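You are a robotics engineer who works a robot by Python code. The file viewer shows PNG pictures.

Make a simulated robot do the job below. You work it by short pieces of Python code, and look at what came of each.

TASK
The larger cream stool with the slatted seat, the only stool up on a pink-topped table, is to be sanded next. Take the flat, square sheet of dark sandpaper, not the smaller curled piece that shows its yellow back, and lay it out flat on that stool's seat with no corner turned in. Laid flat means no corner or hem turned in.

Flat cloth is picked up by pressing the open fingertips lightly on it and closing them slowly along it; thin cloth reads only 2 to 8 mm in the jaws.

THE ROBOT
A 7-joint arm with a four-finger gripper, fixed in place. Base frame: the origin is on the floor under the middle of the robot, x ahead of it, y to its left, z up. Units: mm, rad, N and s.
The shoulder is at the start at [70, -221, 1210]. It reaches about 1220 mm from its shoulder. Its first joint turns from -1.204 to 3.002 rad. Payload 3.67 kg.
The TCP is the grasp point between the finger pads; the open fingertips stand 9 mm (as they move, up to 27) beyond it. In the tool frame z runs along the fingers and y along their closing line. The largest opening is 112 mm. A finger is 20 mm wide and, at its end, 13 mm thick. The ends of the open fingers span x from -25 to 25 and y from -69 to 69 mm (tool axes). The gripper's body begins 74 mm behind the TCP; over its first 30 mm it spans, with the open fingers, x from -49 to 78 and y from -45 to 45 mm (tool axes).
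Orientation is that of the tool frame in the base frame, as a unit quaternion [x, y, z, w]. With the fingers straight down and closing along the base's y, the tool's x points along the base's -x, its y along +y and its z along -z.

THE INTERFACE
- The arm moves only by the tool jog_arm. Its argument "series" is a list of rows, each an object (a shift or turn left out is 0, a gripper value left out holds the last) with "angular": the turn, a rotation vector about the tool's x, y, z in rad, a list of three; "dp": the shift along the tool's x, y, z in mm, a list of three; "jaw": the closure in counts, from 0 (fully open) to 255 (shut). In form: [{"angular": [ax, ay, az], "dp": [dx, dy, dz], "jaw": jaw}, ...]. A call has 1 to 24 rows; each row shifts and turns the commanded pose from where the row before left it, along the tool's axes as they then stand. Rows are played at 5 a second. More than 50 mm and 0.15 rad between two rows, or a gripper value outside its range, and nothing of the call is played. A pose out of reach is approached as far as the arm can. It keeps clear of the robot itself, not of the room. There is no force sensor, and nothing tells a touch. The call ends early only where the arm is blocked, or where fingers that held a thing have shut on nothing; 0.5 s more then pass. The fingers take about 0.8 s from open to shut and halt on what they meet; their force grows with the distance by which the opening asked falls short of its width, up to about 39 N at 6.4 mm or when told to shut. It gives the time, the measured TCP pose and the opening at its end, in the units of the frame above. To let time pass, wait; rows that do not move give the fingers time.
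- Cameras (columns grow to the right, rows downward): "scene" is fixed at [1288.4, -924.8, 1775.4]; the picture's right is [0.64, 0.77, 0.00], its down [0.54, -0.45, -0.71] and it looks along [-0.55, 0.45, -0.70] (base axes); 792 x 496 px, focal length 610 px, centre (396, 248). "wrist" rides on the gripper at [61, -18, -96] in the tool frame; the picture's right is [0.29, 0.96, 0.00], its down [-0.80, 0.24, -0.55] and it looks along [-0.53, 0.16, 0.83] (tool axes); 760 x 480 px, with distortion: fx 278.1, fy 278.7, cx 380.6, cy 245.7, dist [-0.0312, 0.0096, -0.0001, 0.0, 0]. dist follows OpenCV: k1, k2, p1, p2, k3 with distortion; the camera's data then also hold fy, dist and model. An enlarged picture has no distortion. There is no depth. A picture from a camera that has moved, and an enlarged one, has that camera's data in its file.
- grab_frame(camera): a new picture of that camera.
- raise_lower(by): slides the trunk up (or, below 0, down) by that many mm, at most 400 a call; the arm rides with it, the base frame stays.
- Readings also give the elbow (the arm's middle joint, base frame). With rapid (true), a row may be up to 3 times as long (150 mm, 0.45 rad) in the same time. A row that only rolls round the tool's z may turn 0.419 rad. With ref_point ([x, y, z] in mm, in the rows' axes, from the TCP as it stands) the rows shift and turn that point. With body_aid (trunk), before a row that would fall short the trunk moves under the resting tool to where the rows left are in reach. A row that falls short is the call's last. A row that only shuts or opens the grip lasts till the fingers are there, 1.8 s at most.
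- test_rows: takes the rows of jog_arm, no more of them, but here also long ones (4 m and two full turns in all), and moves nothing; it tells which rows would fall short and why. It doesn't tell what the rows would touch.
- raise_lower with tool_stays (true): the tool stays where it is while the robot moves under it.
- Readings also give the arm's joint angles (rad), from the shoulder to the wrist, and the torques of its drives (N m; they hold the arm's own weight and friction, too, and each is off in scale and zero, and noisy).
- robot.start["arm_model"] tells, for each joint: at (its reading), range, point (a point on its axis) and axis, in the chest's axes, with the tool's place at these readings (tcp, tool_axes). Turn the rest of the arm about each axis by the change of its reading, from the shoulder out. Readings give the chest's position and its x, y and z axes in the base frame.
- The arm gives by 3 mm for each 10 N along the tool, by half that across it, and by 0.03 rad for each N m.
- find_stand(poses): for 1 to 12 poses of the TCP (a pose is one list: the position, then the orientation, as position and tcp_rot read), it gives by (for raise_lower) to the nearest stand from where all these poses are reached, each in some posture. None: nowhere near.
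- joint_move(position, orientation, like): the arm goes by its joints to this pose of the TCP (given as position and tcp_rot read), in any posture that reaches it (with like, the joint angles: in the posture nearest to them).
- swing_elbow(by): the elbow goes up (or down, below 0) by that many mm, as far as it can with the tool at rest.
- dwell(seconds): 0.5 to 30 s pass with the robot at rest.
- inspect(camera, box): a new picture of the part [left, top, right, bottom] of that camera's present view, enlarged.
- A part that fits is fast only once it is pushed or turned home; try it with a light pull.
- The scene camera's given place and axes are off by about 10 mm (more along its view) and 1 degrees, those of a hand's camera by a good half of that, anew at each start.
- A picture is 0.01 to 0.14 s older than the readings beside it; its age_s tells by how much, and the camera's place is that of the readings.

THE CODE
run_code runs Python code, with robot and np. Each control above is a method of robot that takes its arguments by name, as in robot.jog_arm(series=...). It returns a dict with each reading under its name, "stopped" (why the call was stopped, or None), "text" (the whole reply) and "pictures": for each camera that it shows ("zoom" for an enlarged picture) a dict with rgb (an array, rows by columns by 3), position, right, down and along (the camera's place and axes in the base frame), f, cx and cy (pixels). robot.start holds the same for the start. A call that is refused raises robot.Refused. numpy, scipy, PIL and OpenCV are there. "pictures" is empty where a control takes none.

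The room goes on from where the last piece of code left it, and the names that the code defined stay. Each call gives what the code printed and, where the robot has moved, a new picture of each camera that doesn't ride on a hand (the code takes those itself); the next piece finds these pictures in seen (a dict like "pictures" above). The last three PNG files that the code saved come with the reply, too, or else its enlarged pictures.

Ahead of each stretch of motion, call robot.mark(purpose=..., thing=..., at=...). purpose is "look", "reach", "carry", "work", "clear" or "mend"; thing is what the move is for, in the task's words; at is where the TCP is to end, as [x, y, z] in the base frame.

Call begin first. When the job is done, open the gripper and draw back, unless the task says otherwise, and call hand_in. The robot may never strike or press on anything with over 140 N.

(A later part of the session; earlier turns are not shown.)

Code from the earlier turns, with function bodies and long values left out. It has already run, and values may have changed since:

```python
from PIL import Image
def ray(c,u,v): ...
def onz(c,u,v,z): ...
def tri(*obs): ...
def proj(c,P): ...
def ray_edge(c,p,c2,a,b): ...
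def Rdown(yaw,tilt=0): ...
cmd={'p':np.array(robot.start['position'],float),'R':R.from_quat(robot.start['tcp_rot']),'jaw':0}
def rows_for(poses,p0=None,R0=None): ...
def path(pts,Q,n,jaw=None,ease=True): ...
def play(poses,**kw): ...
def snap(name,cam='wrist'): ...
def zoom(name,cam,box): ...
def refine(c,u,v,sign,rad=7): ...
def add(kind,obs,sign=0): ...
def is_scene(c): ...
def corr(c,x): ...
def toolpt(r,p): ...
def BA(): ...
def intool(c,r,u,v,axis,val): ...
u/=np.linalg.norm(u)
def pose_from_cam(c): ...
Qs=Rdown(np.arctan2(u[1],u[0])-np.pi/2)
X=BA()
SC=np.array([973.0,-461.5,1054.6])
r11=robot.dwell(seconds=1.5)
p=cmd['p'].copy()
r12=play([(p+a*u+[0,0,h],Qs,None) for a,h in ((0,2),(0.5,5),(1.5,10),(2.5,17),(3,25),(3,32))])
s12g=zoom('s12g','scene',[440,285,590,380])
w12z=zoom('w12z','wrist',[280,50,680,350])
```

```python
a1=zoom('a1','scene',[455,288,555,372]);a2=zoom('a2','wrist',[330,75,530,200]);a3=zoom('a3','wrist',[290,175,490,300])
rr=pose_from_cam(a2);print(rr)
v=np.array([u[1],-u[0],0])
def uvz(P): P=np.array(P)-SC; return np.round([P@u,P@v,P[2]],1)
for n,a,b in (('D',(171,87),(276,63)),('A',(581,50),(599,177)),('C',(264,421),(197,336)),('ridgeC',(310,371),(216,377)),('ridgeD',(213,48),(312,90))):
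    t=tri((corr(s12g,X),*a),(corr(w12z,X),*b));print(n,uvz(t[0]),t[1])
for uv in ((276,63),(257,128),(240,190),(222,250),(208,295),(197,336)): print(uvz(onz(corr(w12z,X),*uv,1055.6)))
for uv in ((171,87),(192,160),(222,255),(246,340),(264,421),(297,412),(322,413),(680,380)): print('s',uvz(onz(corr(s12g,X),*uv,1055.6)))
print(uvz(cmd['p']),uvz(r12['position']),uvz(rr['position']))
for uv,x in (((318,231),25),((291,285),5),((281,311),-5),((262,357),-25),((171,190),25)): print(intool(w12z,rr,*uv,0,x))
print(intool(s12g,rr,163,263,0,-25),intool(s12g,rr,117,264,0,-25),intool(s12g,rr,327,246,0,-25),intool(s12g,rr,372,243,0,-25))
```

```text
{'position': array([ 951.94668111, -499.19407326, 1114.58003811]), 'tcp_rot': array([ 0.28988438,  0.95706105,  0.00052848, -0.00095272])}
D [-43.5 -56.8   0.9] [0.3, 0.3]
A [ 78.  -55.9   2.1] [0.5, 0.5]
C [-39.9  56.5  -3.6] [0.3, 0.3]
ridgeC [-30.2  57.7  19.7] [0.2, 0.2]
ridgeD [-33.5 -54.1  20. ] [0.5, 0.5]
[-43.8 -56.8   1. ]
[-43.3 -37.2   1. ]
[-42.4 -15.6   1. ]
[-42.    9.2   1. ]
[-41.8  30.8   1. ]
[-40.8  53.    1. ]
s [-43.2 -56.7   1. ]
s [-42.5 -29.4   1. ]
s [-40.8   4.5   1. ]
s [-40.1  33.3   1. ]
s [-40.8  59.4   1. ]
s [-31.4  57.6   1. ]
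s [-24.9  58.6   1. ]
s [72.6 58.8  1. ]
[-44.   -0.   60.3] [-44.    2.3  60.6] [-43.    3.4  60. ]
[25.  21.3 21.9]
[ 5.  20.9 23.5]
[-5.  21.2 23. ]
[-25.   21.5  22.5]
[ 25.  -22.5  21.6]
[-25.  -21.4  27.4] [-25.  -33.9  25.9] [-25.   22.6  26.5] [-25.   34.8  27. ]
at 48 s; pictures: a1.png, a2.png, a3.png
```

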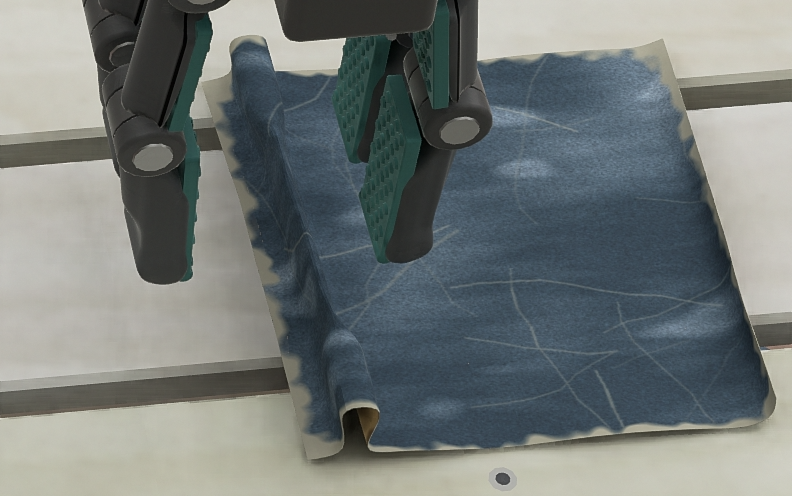

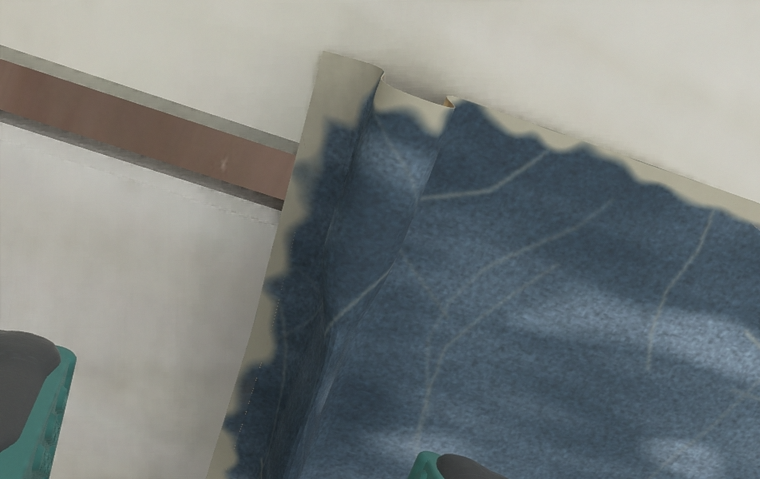

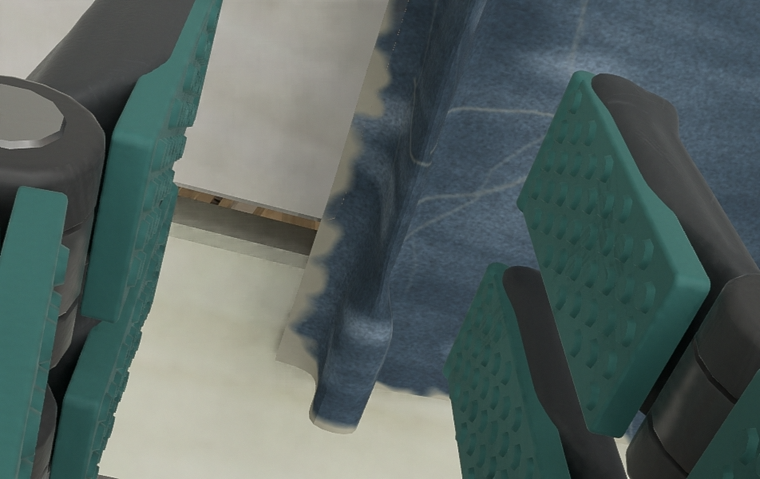

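```python
for n,a,b,c in (('top',(307,236),(424,165),a3),('base1',(321,257),(450,110),a3),('base2',(337,315),(418,203),a3),('bump',(343,333),(366,325),a3),('topD',(269,118),(328,332),a2),('endC',(358,404),(332,430),a3),('endD',(248,38),(415,96),a2)):
    t=tri((corr(a1,X),*a),(corr(c,X),*b));print(n,uvz(t[0]),t[1])
for uv in ((450,110),(418,203)): print(uvz(onz(corr(a3,X),*uv,1055.6)))
for uv in ((321,257),(337,315),(283,250)): print(uvz(onz(corr(a1,X),*uv,1055.6)))
im=Image.fromarray(np.clip((a1['rgb'][20:480,180:440].astype(float)-20)*2.2,0,255).astype(np.uint8)).resize((520,920),Image.LANCZOS);im.save('a1b.png')
```

```text
top [-30.7   6.4  15.8] [0.2, 0.2]
base1 [-25.8   2.8   1.8] [1.0, 1.0]
base2 [-25.6  20.6   2. ] [0.8, 0.8]
bump [-29.8  36.8  17.4] [1.1, 1.1]
topD [-34.  -27.5  19.9] [0.7, 0.7]
endC [-30.4  58.4  19.8] [0.2, 0.2]
endD [-33.2 -56.   17.2] [0.7, 0.7]
[-26.7   3.    1. ]
[-26.2  20.9   1. ]
[-24.6   2.1   1. ]
[-24.5  19.7   1. ]
[-33.4  -1.    1. ]
at 48 s; pictures: a1b.png
```

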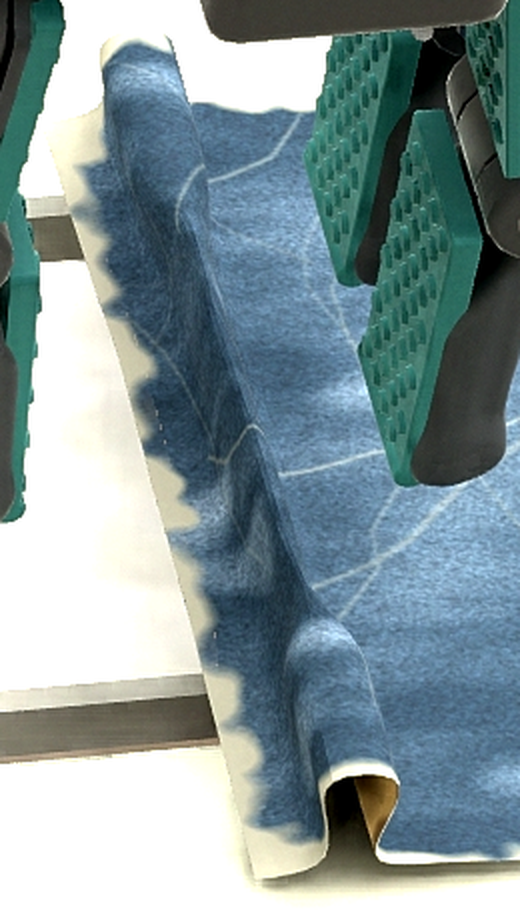

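```python
def at(a,h,b=-1.5): return SC+a*u+b*v+np.array([0,0,h])
robot.mark(purpose="work",thing="flat sheet of dark sandpaper: smooth out the pinch ridge",at=[float(t) for t in at(-24,25)])
r13=play([(at(a,h),Qs,j) for a,h,j in ((-39,59,170),(-32,57,190),(-27,54,209),(-26,51,209),(-26,47,209),(-26,42,209),(-25.5,37,209),(-25,33,209),(-24.3,30,209),(-24,27.5,209),(-24,25.2,209))])
s13g=zoom('s13g','scene',[455,288,585,372]);w13z=zoom('w13z','wrist',[280,50,680,350]);print(uvz(r13['position']))
```

```text
stopped None cmd [ 958.4 -480.6 1079.8] pos [960.1, -482.7, 1084.4] roterr [ 0.006 -0.002  0.   ] open 20.1
  q [2.009, 0.192, -0.262, 0.918, 0.18, -1.094, 0.222] tau [50.54, -7.76, -0.3, -13.8, 0.39, 0.49, -0.69] chest [0.5, -0.4, 1308.3]
[-24.8   1.1  29.8]
at 50 s; pictures: scene, s13g.png, w13z.png
```

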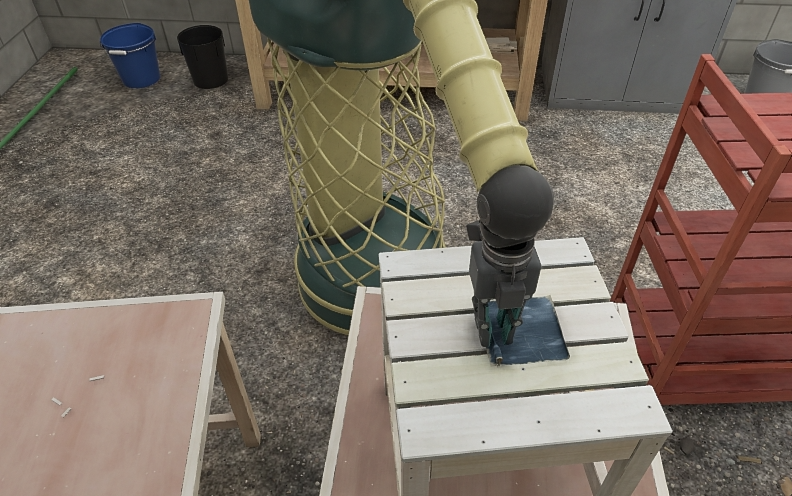

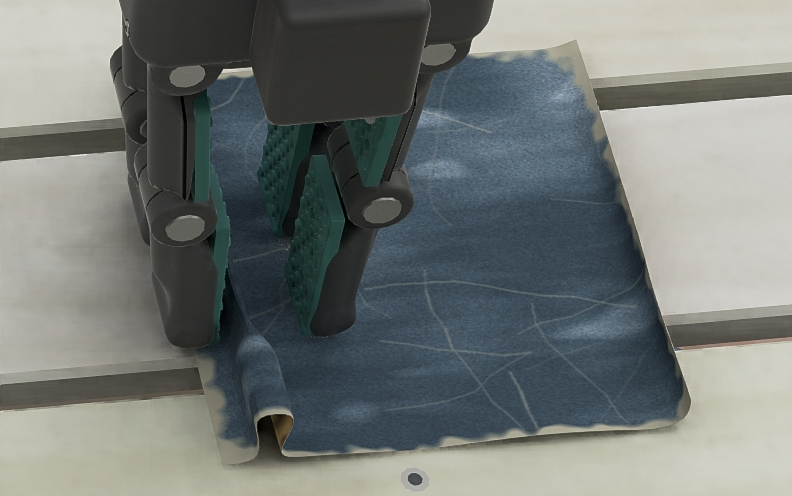

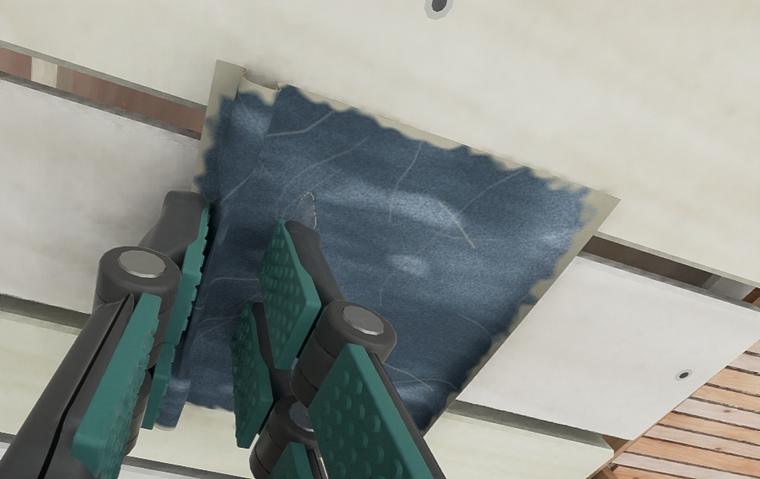

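```python
r14=play([(cmd['p'],Qs,j) for j in (200,191,182,173,164,155,146)])
s14g=zoom('s14g','scene',[450,285,590,375]);w14z=zoom('w14z','wrist',[280,50,700,350]);print(uvz(r14['position']))
```

```text
stopped None cmd [ 958.4 -480.6 1079.8] pos [960.1, -482.1, 1082.7] roterr [ 0.005 -0.006  0.   ] open 47.9
  q [2.011, 0.194, -0.26, 0.925, 0.18, -1.084, 0.218] tau [50.53, -8.23, 0.18, -13.97, 0.47, 0.52, -0.69] chest [0.7, -0.6, 1308.2]
[-24.3   0.7  28.1]
at 52 s; pictures: scene, s14g.png, w14z.png
```

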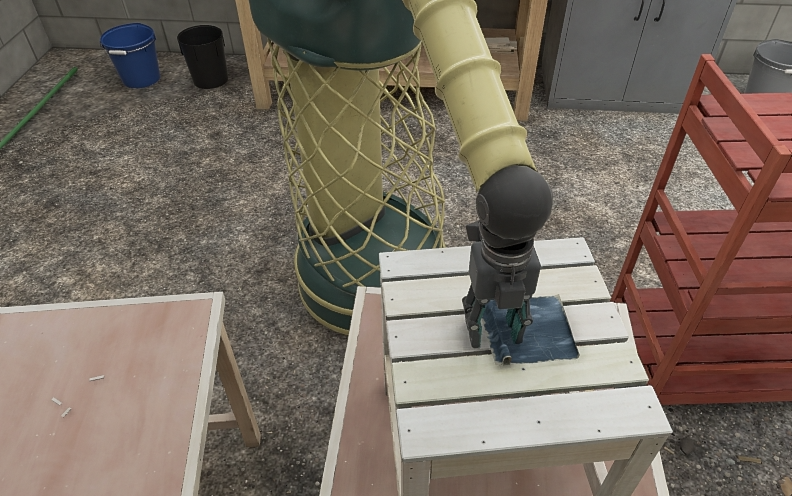

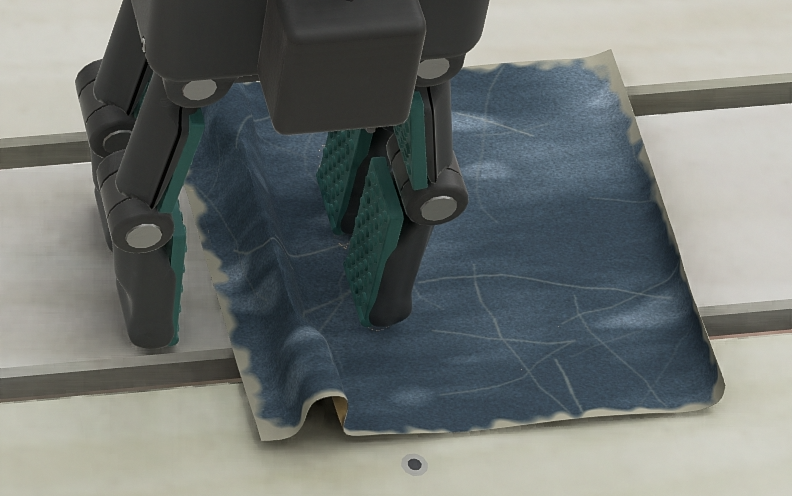

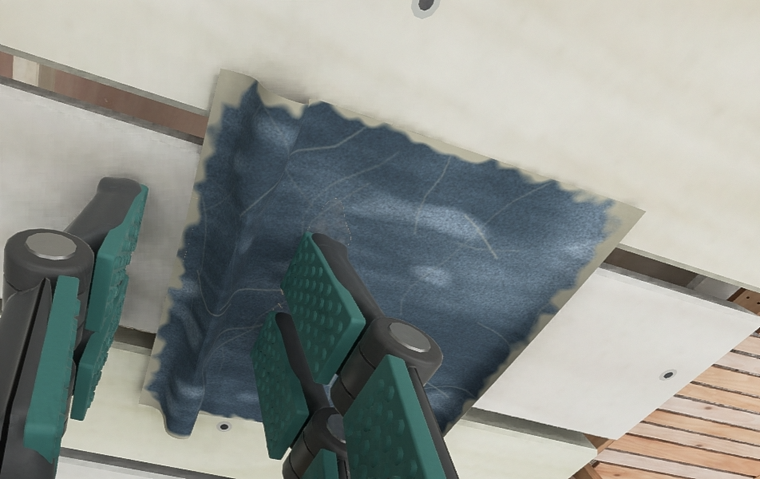

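```python
b1=zoom('b1','scene',[460,290,560,372]);b2=zoom('b2','wrist',[335,70,535,300])
for uv in ((220,68),(203,145),(185,225),(165,300),(141,403),(645,210)): print(uvz(onz(corr(w14z,X),*uv,1055.6)))
for uv in ((188,188),(213,275),(238,365),(261,441),(350,434),(724,400)): print('s',uvz(onz(corr(s14g,X),*uv,1055.6)))
for n,a,b in (('top',(271,248),(216,314)),('endC',(330,393),(180,436)),('topD',(240,131),(243,215))):
    t=tri((corr(s14g,X),*a),(corr(w14z,X),*b));print(n,uvz(t[0]),t[1])
```

```text
[-37.8 -56.3   1. ]
[-36.7 -37.6   1. ]
[-35.5 -13.8   1. ]
[-35.1  14.    1. ]
[-33.1  64.4   1. ]
[ 93.6 -56.3   1. ]
s [-34.4 -22.    1. ]
s [-33.8   7.2   1. ]
s [-33.4  36.    1. ]
s [-32.6  59.3   1. ]
s [-9.9 59.7  1. ]
s [86.8 60.   1. ]
top [-19.4   7.8  11.5] [0.2, 0.2]
endC [-17.3  58.8  18.5] [0.3, 0.3]
topD [-21.9 -27.1  16.8] [1.1, 1.1]
at 52 s; pictures: b1.png, b2.png
```

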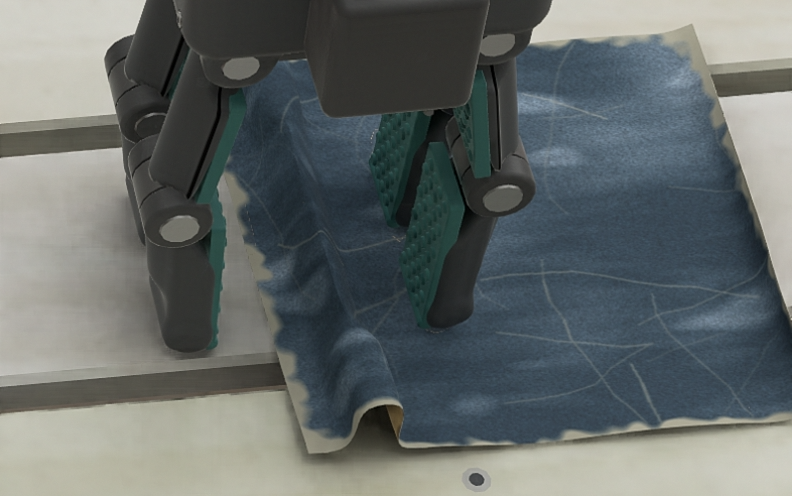

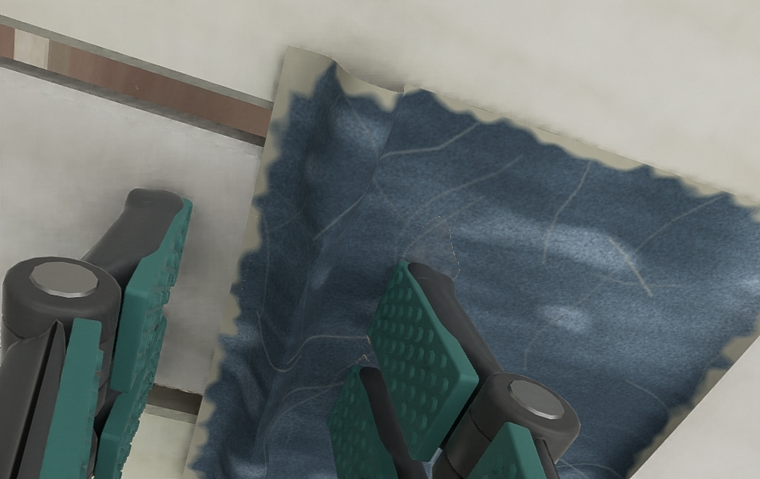

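```python
robot.mark(purpose="work",thing="flat sheet of dark sandpaper: smooth out the pinch ridge",at=[float(t) for t in at(7,25)])
r15=play([(at(a,h),Qs,j) for a,h,j in ((-24,31,146),(-23.5,36,146),(-20,38,164),(-16.5,38,180),(-14,37,191),(-11.5,34,191),(-9,31.5,191),(-7.3,29,191),(-6.5,26.5,191),(-6.5,24.5,191))])
s15g=zoom('s15g','scene',[455,288,585,372]);w15z=zoom('w15z','wrist',[280,50,700,350]);print(uvz(r15['position']))
```

```text
stopped None cmd [ 968.1 -466.1 1079.1] pos [969.2, -466.7, 1083.7] roterr [-0.001 -0.002  0.002] open 27.3
  q [1.995, 0.175, -0.257, 0.895, 0.18, -1.105, 0.243] tau [49.77, -7.26, 0.83, -12.26, 0.65, 0.2, -0.83] chest [0.5, -0.6, 1308.4]
[-6.4 -0.3 29.1]
at 54 s; pictures: scene, s15g.png, w15z.png
```

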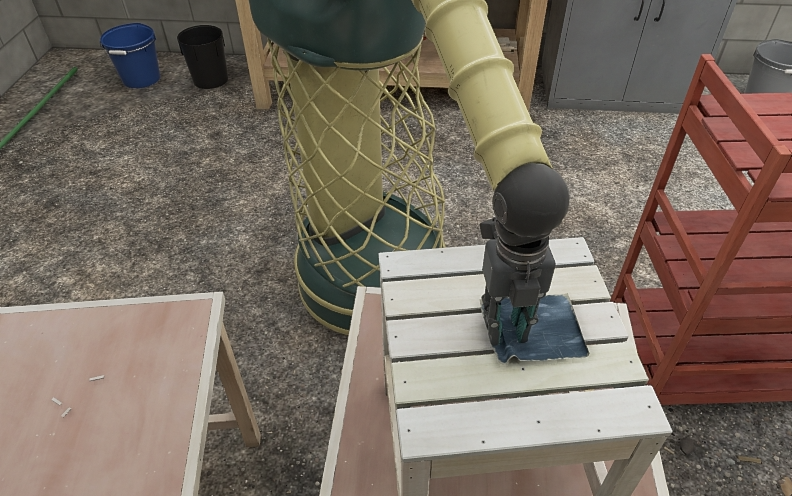

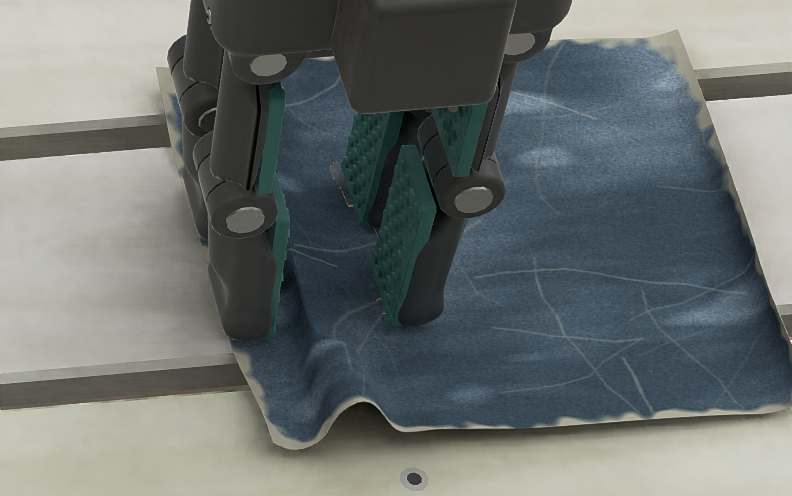

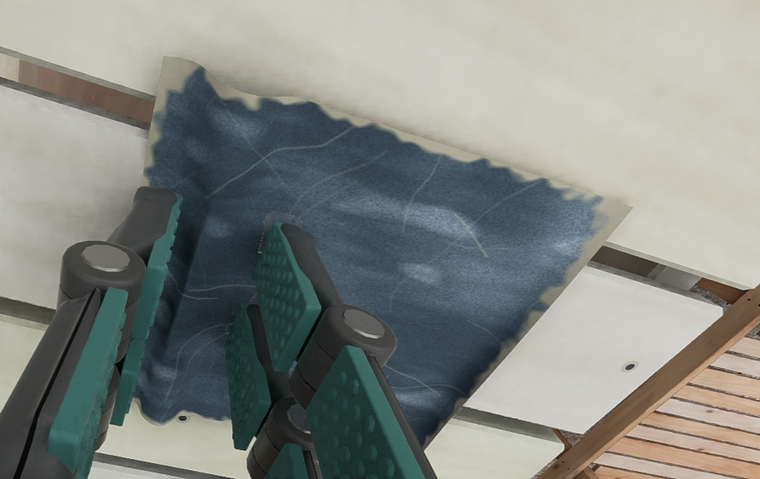

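```python
for uv in ((164,56),(632,208)): print(uvz(onz(corr(w15z,X),*uv,1057)))
r16=play([(at(a,h),Qs,j) for a,h,j in ((-4.5,24.5,182),(-2.5,24.5,173),(-0.5,24.4,164),(1.5,24.2,155))])
s16g=zoom('s16g','scene',[465,285,605,375]);w16z=zoom('w16z','wrist',[280,50,700,350]);print(uvz(r16['position']))
```

```text
[-34.1 -55.5   2.4]
[105.7 -56.5   2.4]
stopped None cmd [ 972.6 -459.4 1078.8] pos [974.4, -460.9, 1082.4] roterr [-0.003  0.003  0.002] open 43.4
  q [1.984, 0.169, -0.255, 0.878, 0.18, -1.117, 0.251] tau [48.96, -8.59, 1.31, -12.28, 0.92, 0.45, -0.68] chest [0.4, -0.7, 1308.2]
[ 1.3  0.8 27.8]
at 55 s; pictures: scene, s16g.png, w16z.png
```

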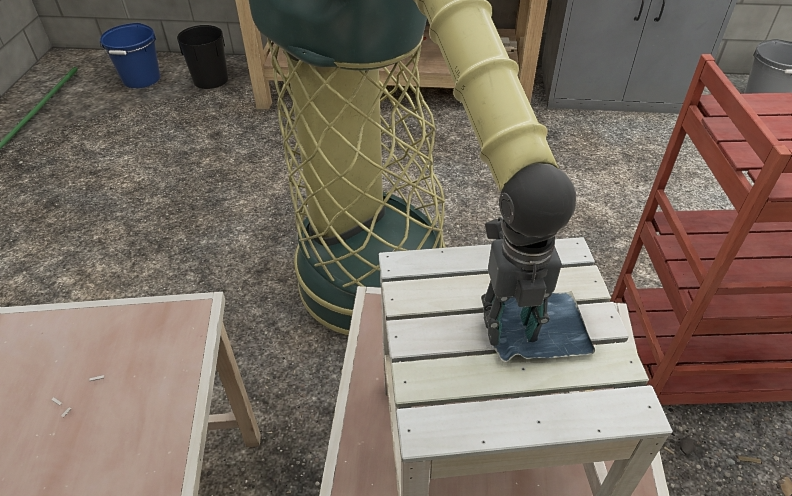

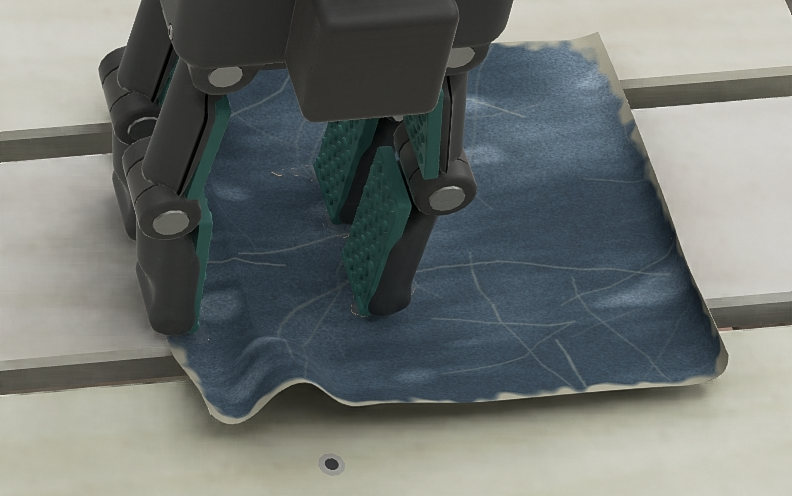

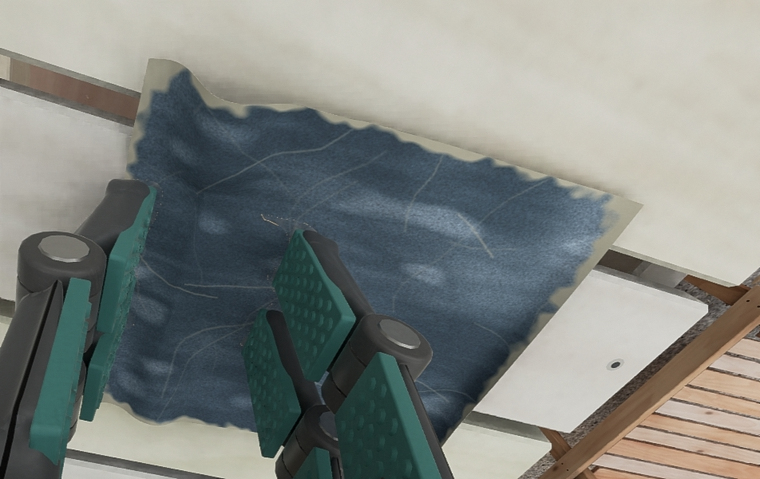

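```python
robot.mark(purpose="clear",thing="flat sheet of dark sandpaper",at=[float(t) for t in at(1.5,54)])
r17=play([(at(1.5,h),Qs,None) for h in (27,30,35,42,49,54)])
s17g=zoom('s17g','scene',[465,285,605,375]);w17z=zoom('w17z','wrist',[280,50,700,350]);print(uvz(r17['position']))
```

```text
stopped None cmd [ 972.6 -459.4 1108.6] pos [975.2, -460.2, 1109.4] roterr [0.003 0.003 0.002] open 43.4
  q [2.014, 0.168, -0.257, 0.873, 0.176, -1.152, 0.253] tau [55.55, -8.08, -0.77, -16.38, 0.36, 0.28, -0.77] chest [-0.5, -0.4, 1309.9]
[ 2.3  1.1 54.8]
at 57 s; pictures: scene, s17g.png, w17z.png
```

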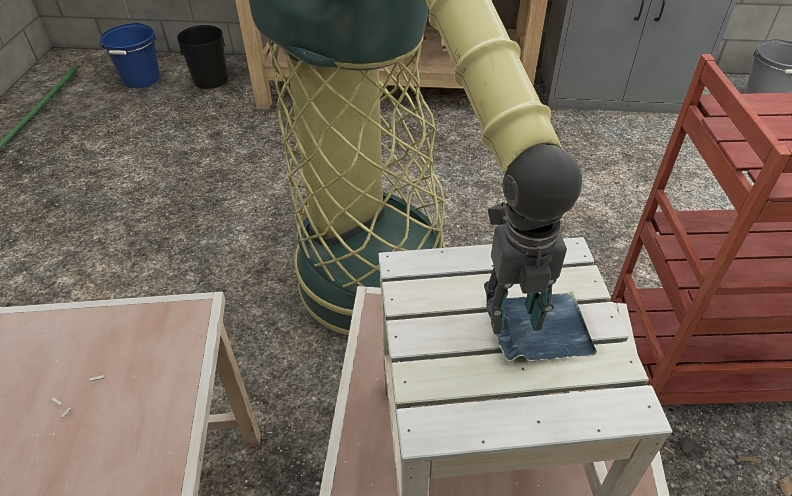

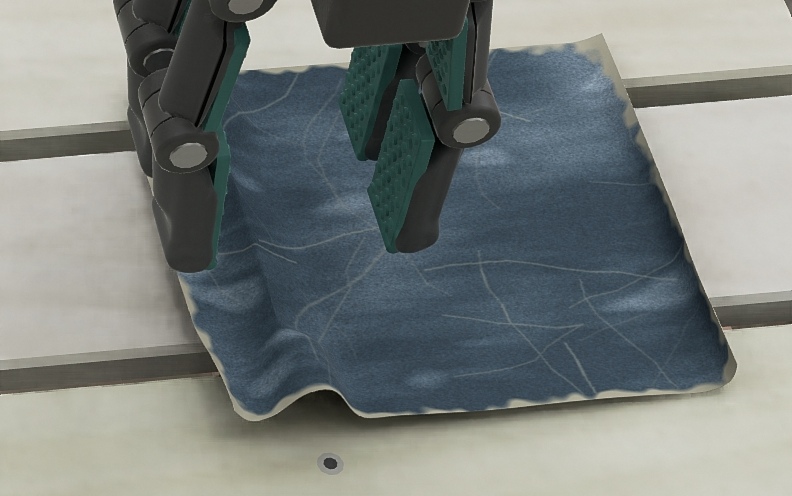

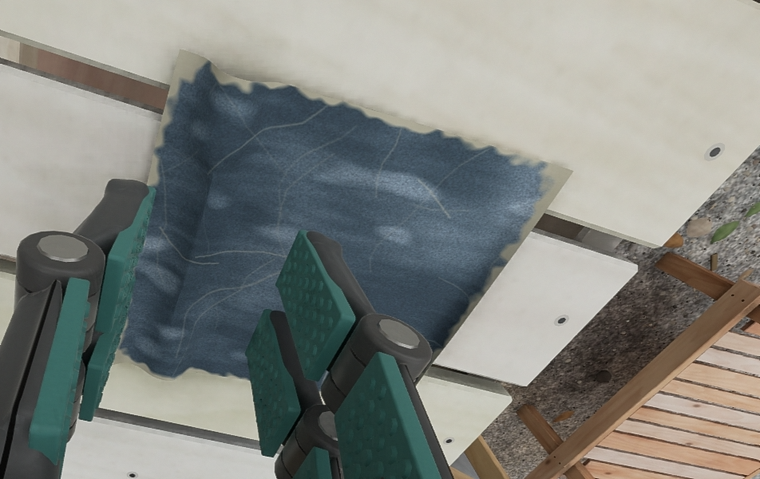

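```python
c1=zoom('c1','scene',[478,300,578,372]);c2=zoom('c2','wrist',[330,60,500,170]);c3=zoom('c3','wrist',[310,170,480,280])
for n,a,b in (('A',(602,33),(573,170)),('endC',(322,387),(172,379)),('top',(258,244),(197,257)),('topD',(226,119),(210,172))):
    t=tri((corr(s17g,X),*a),(corr(w17z,X),*b));print(n,uvz(t[0]),t[1])
def onv(c,uv,b):
    o,d=ray(corr(c,X),*uv);return uvz(o+d*(b-(o-SC)@v)/(d@v))
for uv in ((234,410),(252,422),(275,412),(298,395),(322,387),(340,395),(360,418),(450,413),(600,398),(720,390),(737,365)): print(onv(s17g,uv,59))
print(uvz(onz(corr(w17z,X),180,49,1058)))
```

```text
A [113.2 -58.7   2.9] [0.5, 0.5]
endC [ 2.9 58.3 17.5] [0.7, 0.7]
top [-0.4  6.2  8.2] [0.1, 0.1]
topD [ -4.2 -27.4  19.4] [1.7, 1.7]
[-19.6  59.   12. ]
[-14.3  59.    6. ]
[-8.8 59.   9.4]
[-3.9 59.  16. ]
[ 1.9 59.  18.5]
[ 7.1 59.  14.3]
[13.8 59.   3.2]
[37.3 59.   1.7]
[76.1 59.   2.1]
[107.7  59.    0.6]
[109.7  59.   11.1]
[-23.2 -55.1   3.4]
at 57 s; pictures: c1.png, c2.png, c3.png
```

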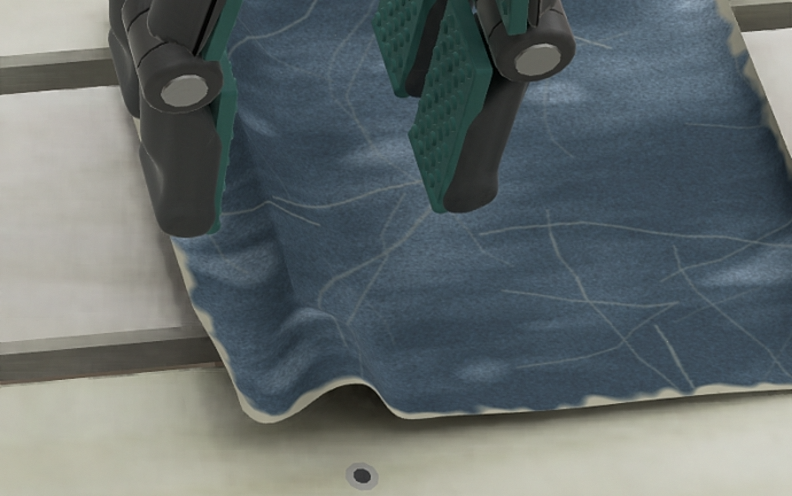

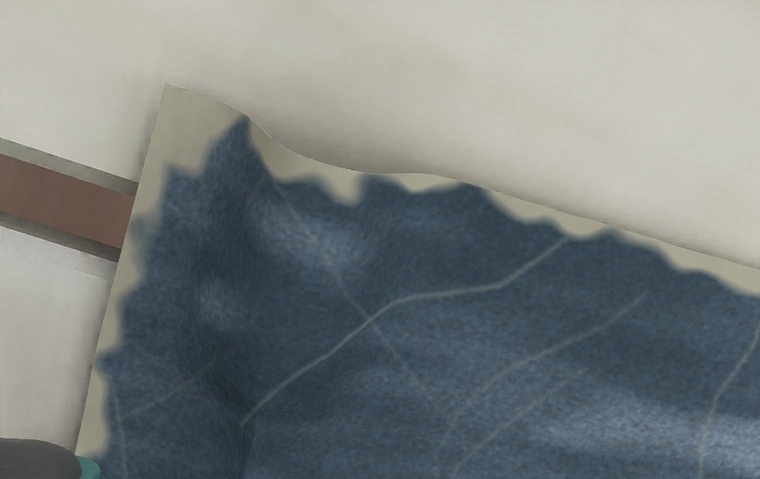

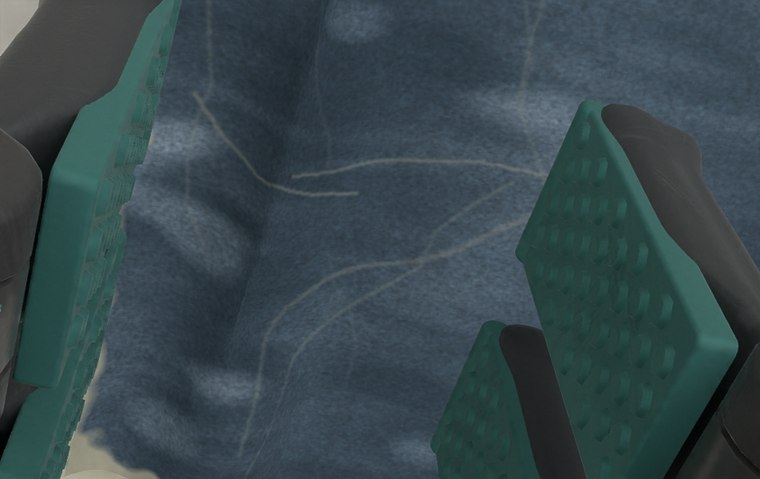

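```python
for uv in ((20,367),(20,392),(20,139),(20,159),(760,298),(760,325),(700,81),(700,102)): print(uvz(onz(corr(s17g,X),*uv,1054.6)))
robot.mark(purpose="work",thing="flat sheet of dark sandpaper: press the crease flat",at=[float(t) for t in at(-3.5,24,35)])
r18=play([(at(a,h,b),Qs,j) for a,h,b,j in ((1.7,54,6,180),(2.2,53,18,215),(2.7,51,29,255),(3,48,35,255),(2.5,44,35,255),(0.5,40,35,255),(-1.3,36,35,255),(-2.6,32,35,255),(-3.3,28.5,35,255),(-3.5,25.5,35,255),(-3.5,23,35,255))])
robot.dwell(seconds=1.0)
s18g=zoom('s18g','scene',[465,285,605,375]);w18z=zoom('w18z','wrist',[280,0,700,300]);print(uvz(r18['position']))
```

```text
[-67.8  32.1   0. ]
[-69.2  39.7   0. ]
[-53.9 -41.9   0. ]
[-55.1 -35.1   0. ]
[127.8  31.8   0. ]
[124.9  40.2   0. ]
[136.4 -41.4   0. ]
[134.  -34.1   0. ]
stopped None cmd [1000.2 -483.9 1077.6] pos [1003.2, -484.9, 1081.1] roterr [-0.001  0.002  0.002] open 0.0
  q [1.885, 0.209, -0.244, 0.663, 0.178, -1.225, 0.253] tau [51.71, -7.82, 0.97, -13.44, 0.62, 0.19, -0.72] chest [-1.0, -0.4, 1310.0]
[-2.7 38.1 26.5]
at 60 s; pictures: scene, s18g.png, w18z.png
```

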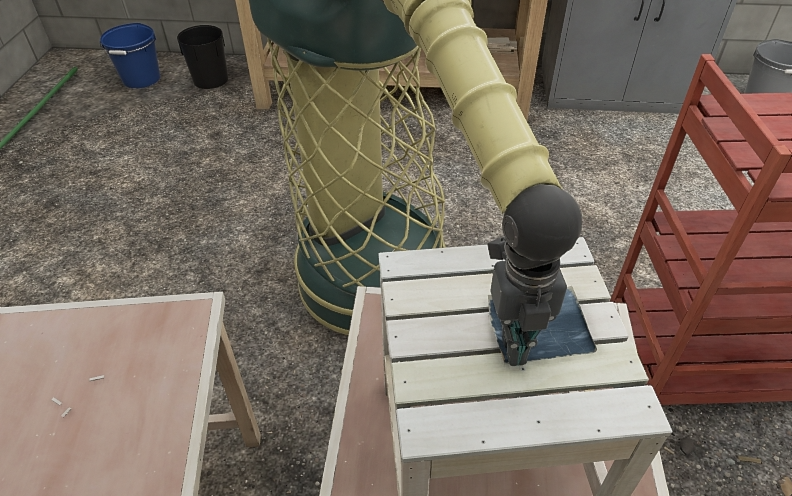

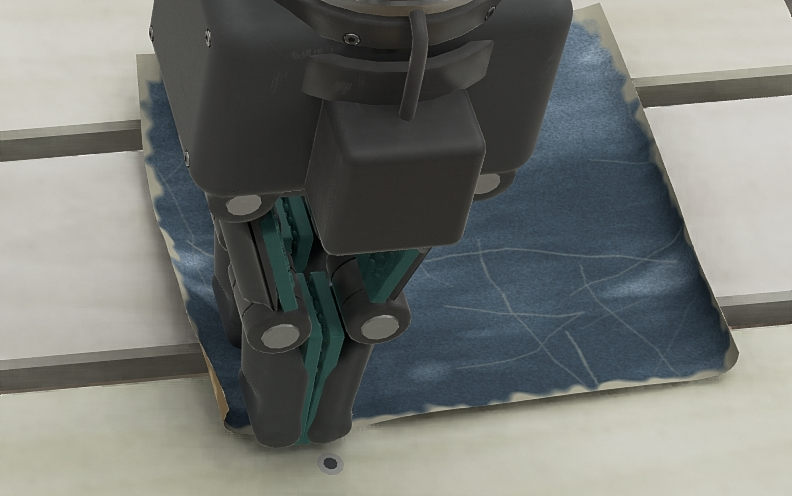

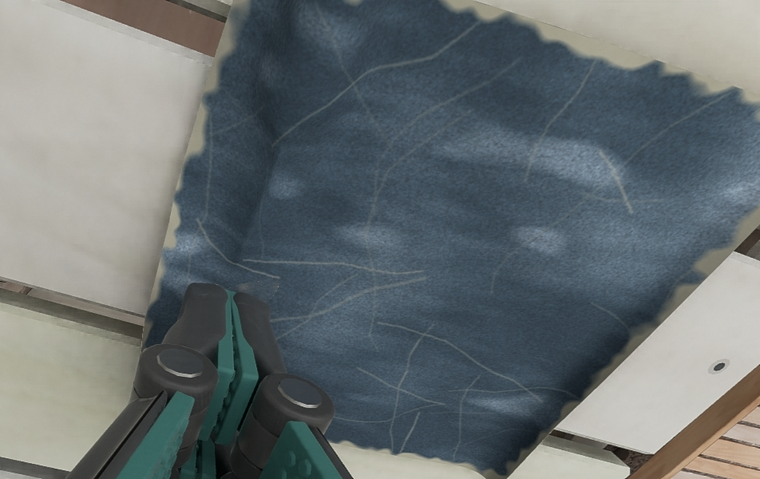

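```python
r19=play([(at(a,h,35),Qs,j) for a,h,j in ((-5.5,23.6,246),(-7.5,24.1,237),(-9.5,24.4,228),(-11.5,24.6,219))])
s19g=zoom('s19g','scene',[465,285,605,375]);w19z=zoom('w19z','wrist',[280,0,700,300]);print(uvz(r19['position']))
```

```text
stopped None cmd [ 995.7 -490.5 1079.2] pos [999.3, -490.5, 1083.8] roterr [ 0.001 -0.004  0.005] open 15.8
  q [1.901, 0.215, -0.244, 0.691, 0.178, -1.208, 0.241] tau [51.42, -4.31, -1.0, -12.82, -0.14, 0.19, -0.77] chest [-1.0, -0.0, 1309.9]
[-9.5 38.  29.2]
at 61 s; pictures: scene, s19g.png, w19z.png
```

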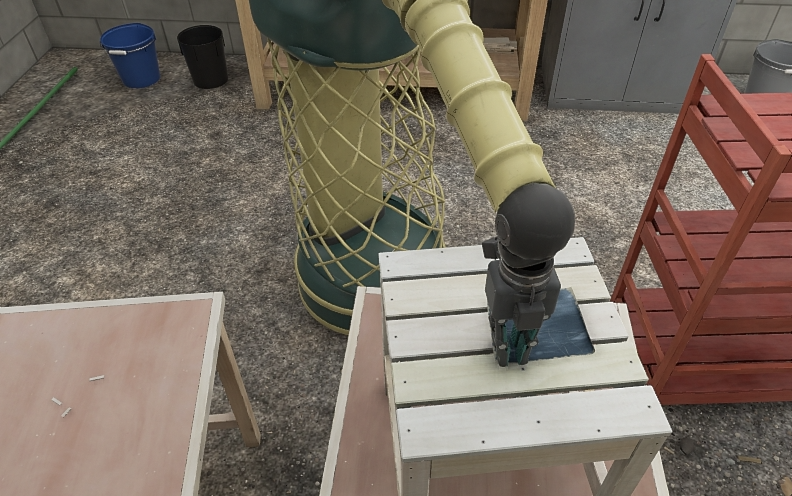

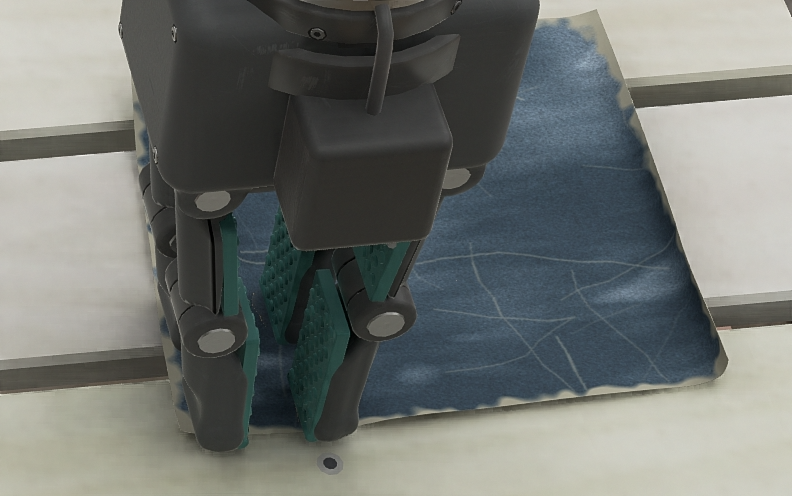

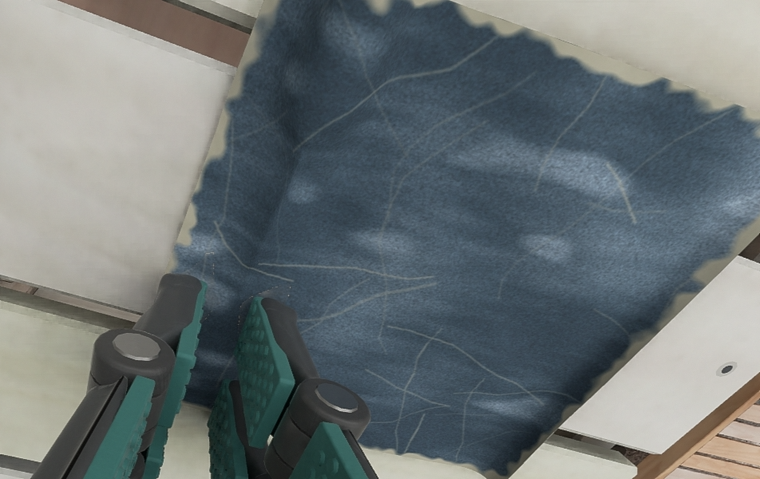

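```python
robot.mark(purpose="work",thing="flat sheet of dark sandpaper: press the crease flat",at=[float(t) for t in at(-12,24,-38)])
r20=play([(at(a,h,b),Qs,j) for a,h,b,j in ((-11,27,35,219),(-11,31,35,219),(-11,39,35,219),(-10.5,48,30,219),(-9.5,54,15,230),(-8.5,56,-5,245),(-7.5,56,-23,255),(-7,55,-34,255),(-7,54,-37,255))])
s20g=zoom('s20g','scene',[465,285,605,375]);w20z=zoom('w20z','wrist',[280,80,700,380]);print(uvz(r20['position']))
```

```text
stopped None cmd [ 938.3 -446.8 1108.6] pos [941.0, -447.5, 1107.7] roterr [0.001 0.004 0.002] open 0.1
  q [2.098, 0.136, -0.278, 1.059, 0.197, -1.052, 0.229] tau [53.47, -7.47, -1.7, -15.82, 0.31, 0.25, -0.71] chest [-0.4, -0.6, 1309.9]
[ -6.1 -34.4  53.1]
at 63 s; pictures: scene, s20g.png, w20z.png
```

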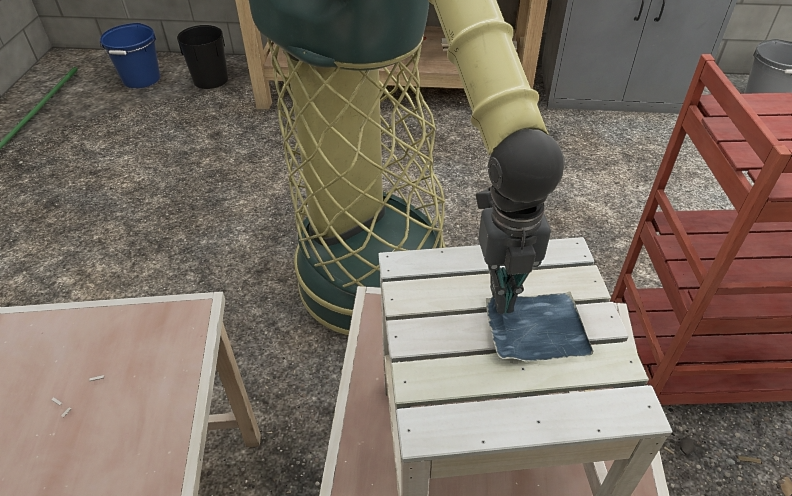

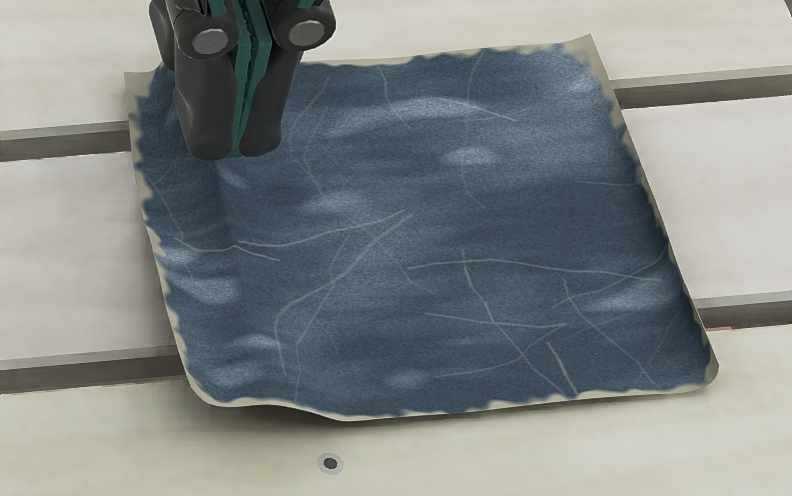

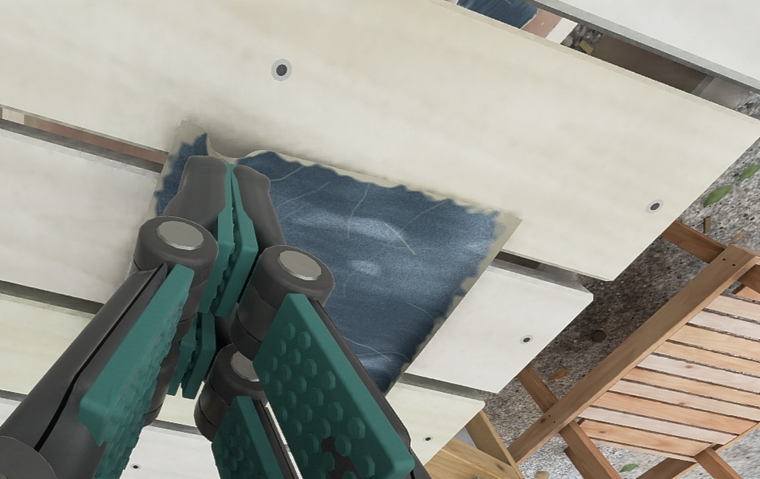

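```python
for n,a,b in (('A',(590,33),(522,218)),('D',(124,71),(183,119))):
    t=tri((corr(s20g,X),*a),(corr(w20z,X),*b));print(n,uvz(t[0]),t[1])
for uv in ((188,382),(205,403),(225,407),(255,404),(290,405),(320,414),(345,421),(450,411),(600,397),(705,388),(719,365)): print(onv(s20g,uv,57))
for uv in ((183,119),(205,128),(213,148),(232,158),(262,150),(300,159),(400,185)): print('D',onv(w20z,uv,-58))
d1=zoom('d1','scene',[475,290,575,372]);d2=zoom('d2','wrist',[340,120,480,210])
```

```text
A [110.5 -59.9   2.1] [0.1, 0.1]
D [-22.6 -59.5   3.9] [0.7, 0.7]
[-32.1  57.   23.1]
[-26.6  57.   13.3]
[-21.3  57.   10.7]
[-13.6  57.   10.8]
[-4.4 57.   8.9]
[ 4.  57.   3.6]
[11.  57.  -0.6]
[38.2 57.  -0.5]
[77.2 57.  -0.5]
[104.8  57.   -0.9]
[106.3  57.    8.9]
D [-23.1 -58.   -2.1]
D [-15.1 -58.    0.7]
D [-12.5 -58.   19. ]
D [ -6.5 -58.   23.1]
D [  5.  -58.    6.5]
D [ 19.4 -58.    4. ]
D [ 60.3 -58.   -0.4]
at 63 s; pictures: d1.png, d2.png
```

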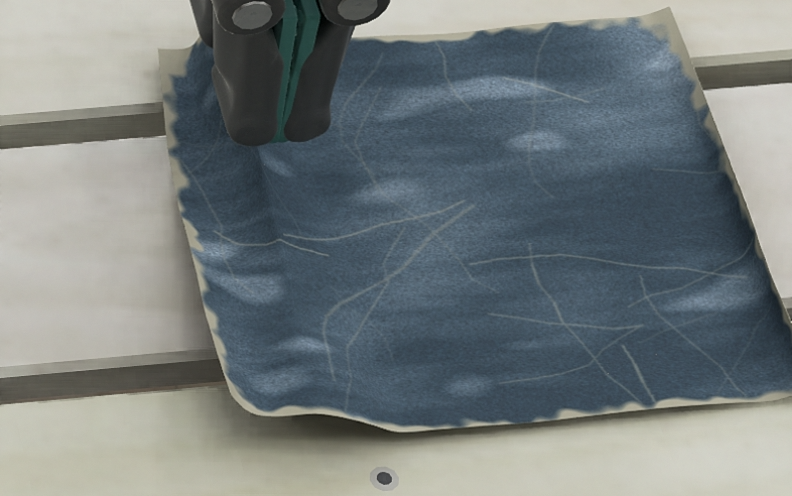

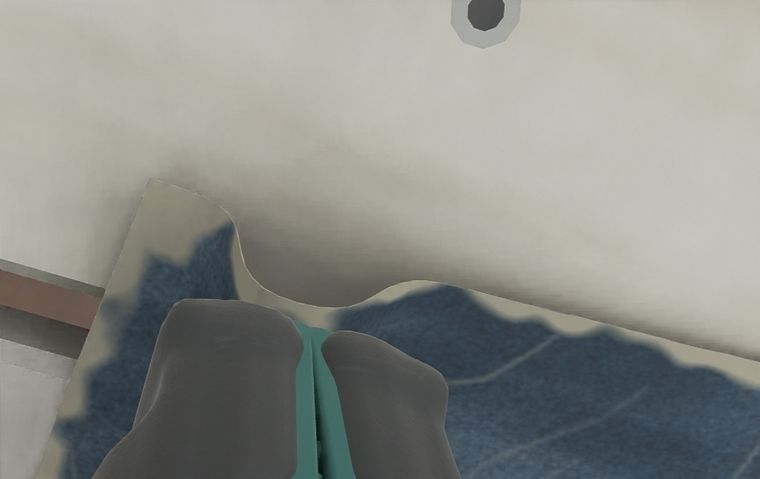

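```python
r21=play([(at(a,h,-38),Qs,None) for a,h in ((-8,50),(-8,46.5),(-5,43),(-2.8,39.5),(-1.3,36),(-0.4,32),(0,28.5),(0,25.5),(0,23))])
s21g=zoom('s21g','scene',[465,275,615,375]);w21z=zoom('w21z','wrist',[300,100,560,280]);print(uvz(r21['position']))
```

```text
stopped None cmd [ 941.4 -440.4 1077.6] pos [944.6, -442.0, 1081.5] roterr [0.001 0.002 0.002] open 0.1
  q [2.066, 0.133, -0.269, 1.058, 0.201, -1.021, 0.236] tau [48.48, -7.55, -0.08, -11.56, 0.52, 0.02, -0.78] chest [0.1, -0.2, 1309.7]
[  0.4 -34.4  26.9]
at 65 s; pictures: scene, s21g.png, w21z.png
```

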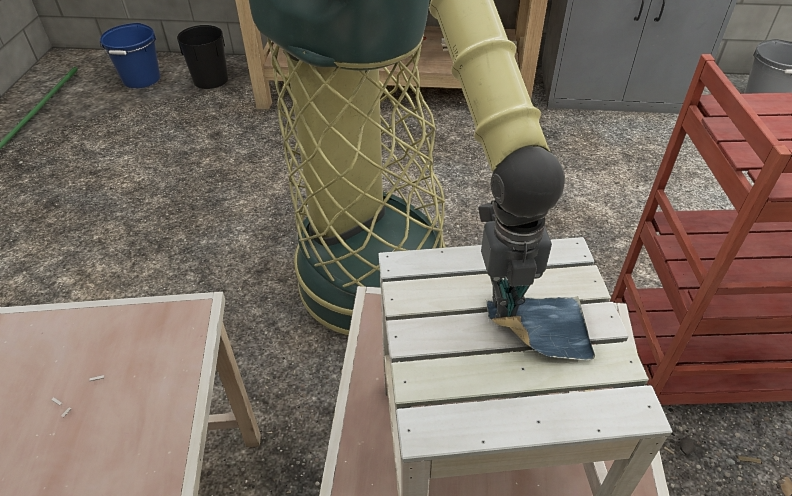

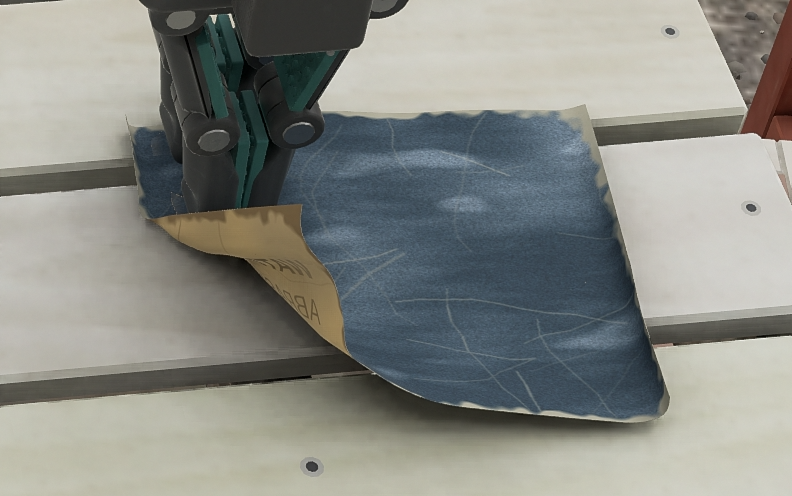

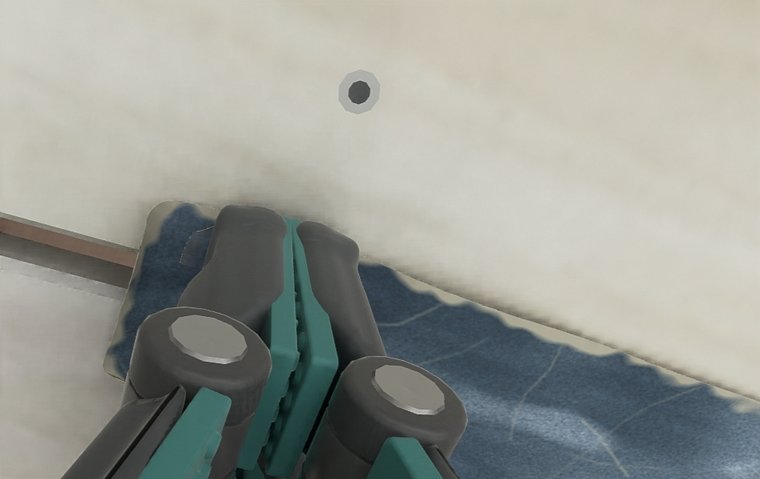

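```python
e1=zoom('e1','scene',[470,285,570,370]);e2=zoom('e2','wrist',[230,100,630,400]);w21=snap('w21')
print(intool(w21z,r21,219,206,0,25))
```

```text
[ 25.  -13.5  19.6]
at 65 s; pictures: e1.png, e2.png, w21.png
```

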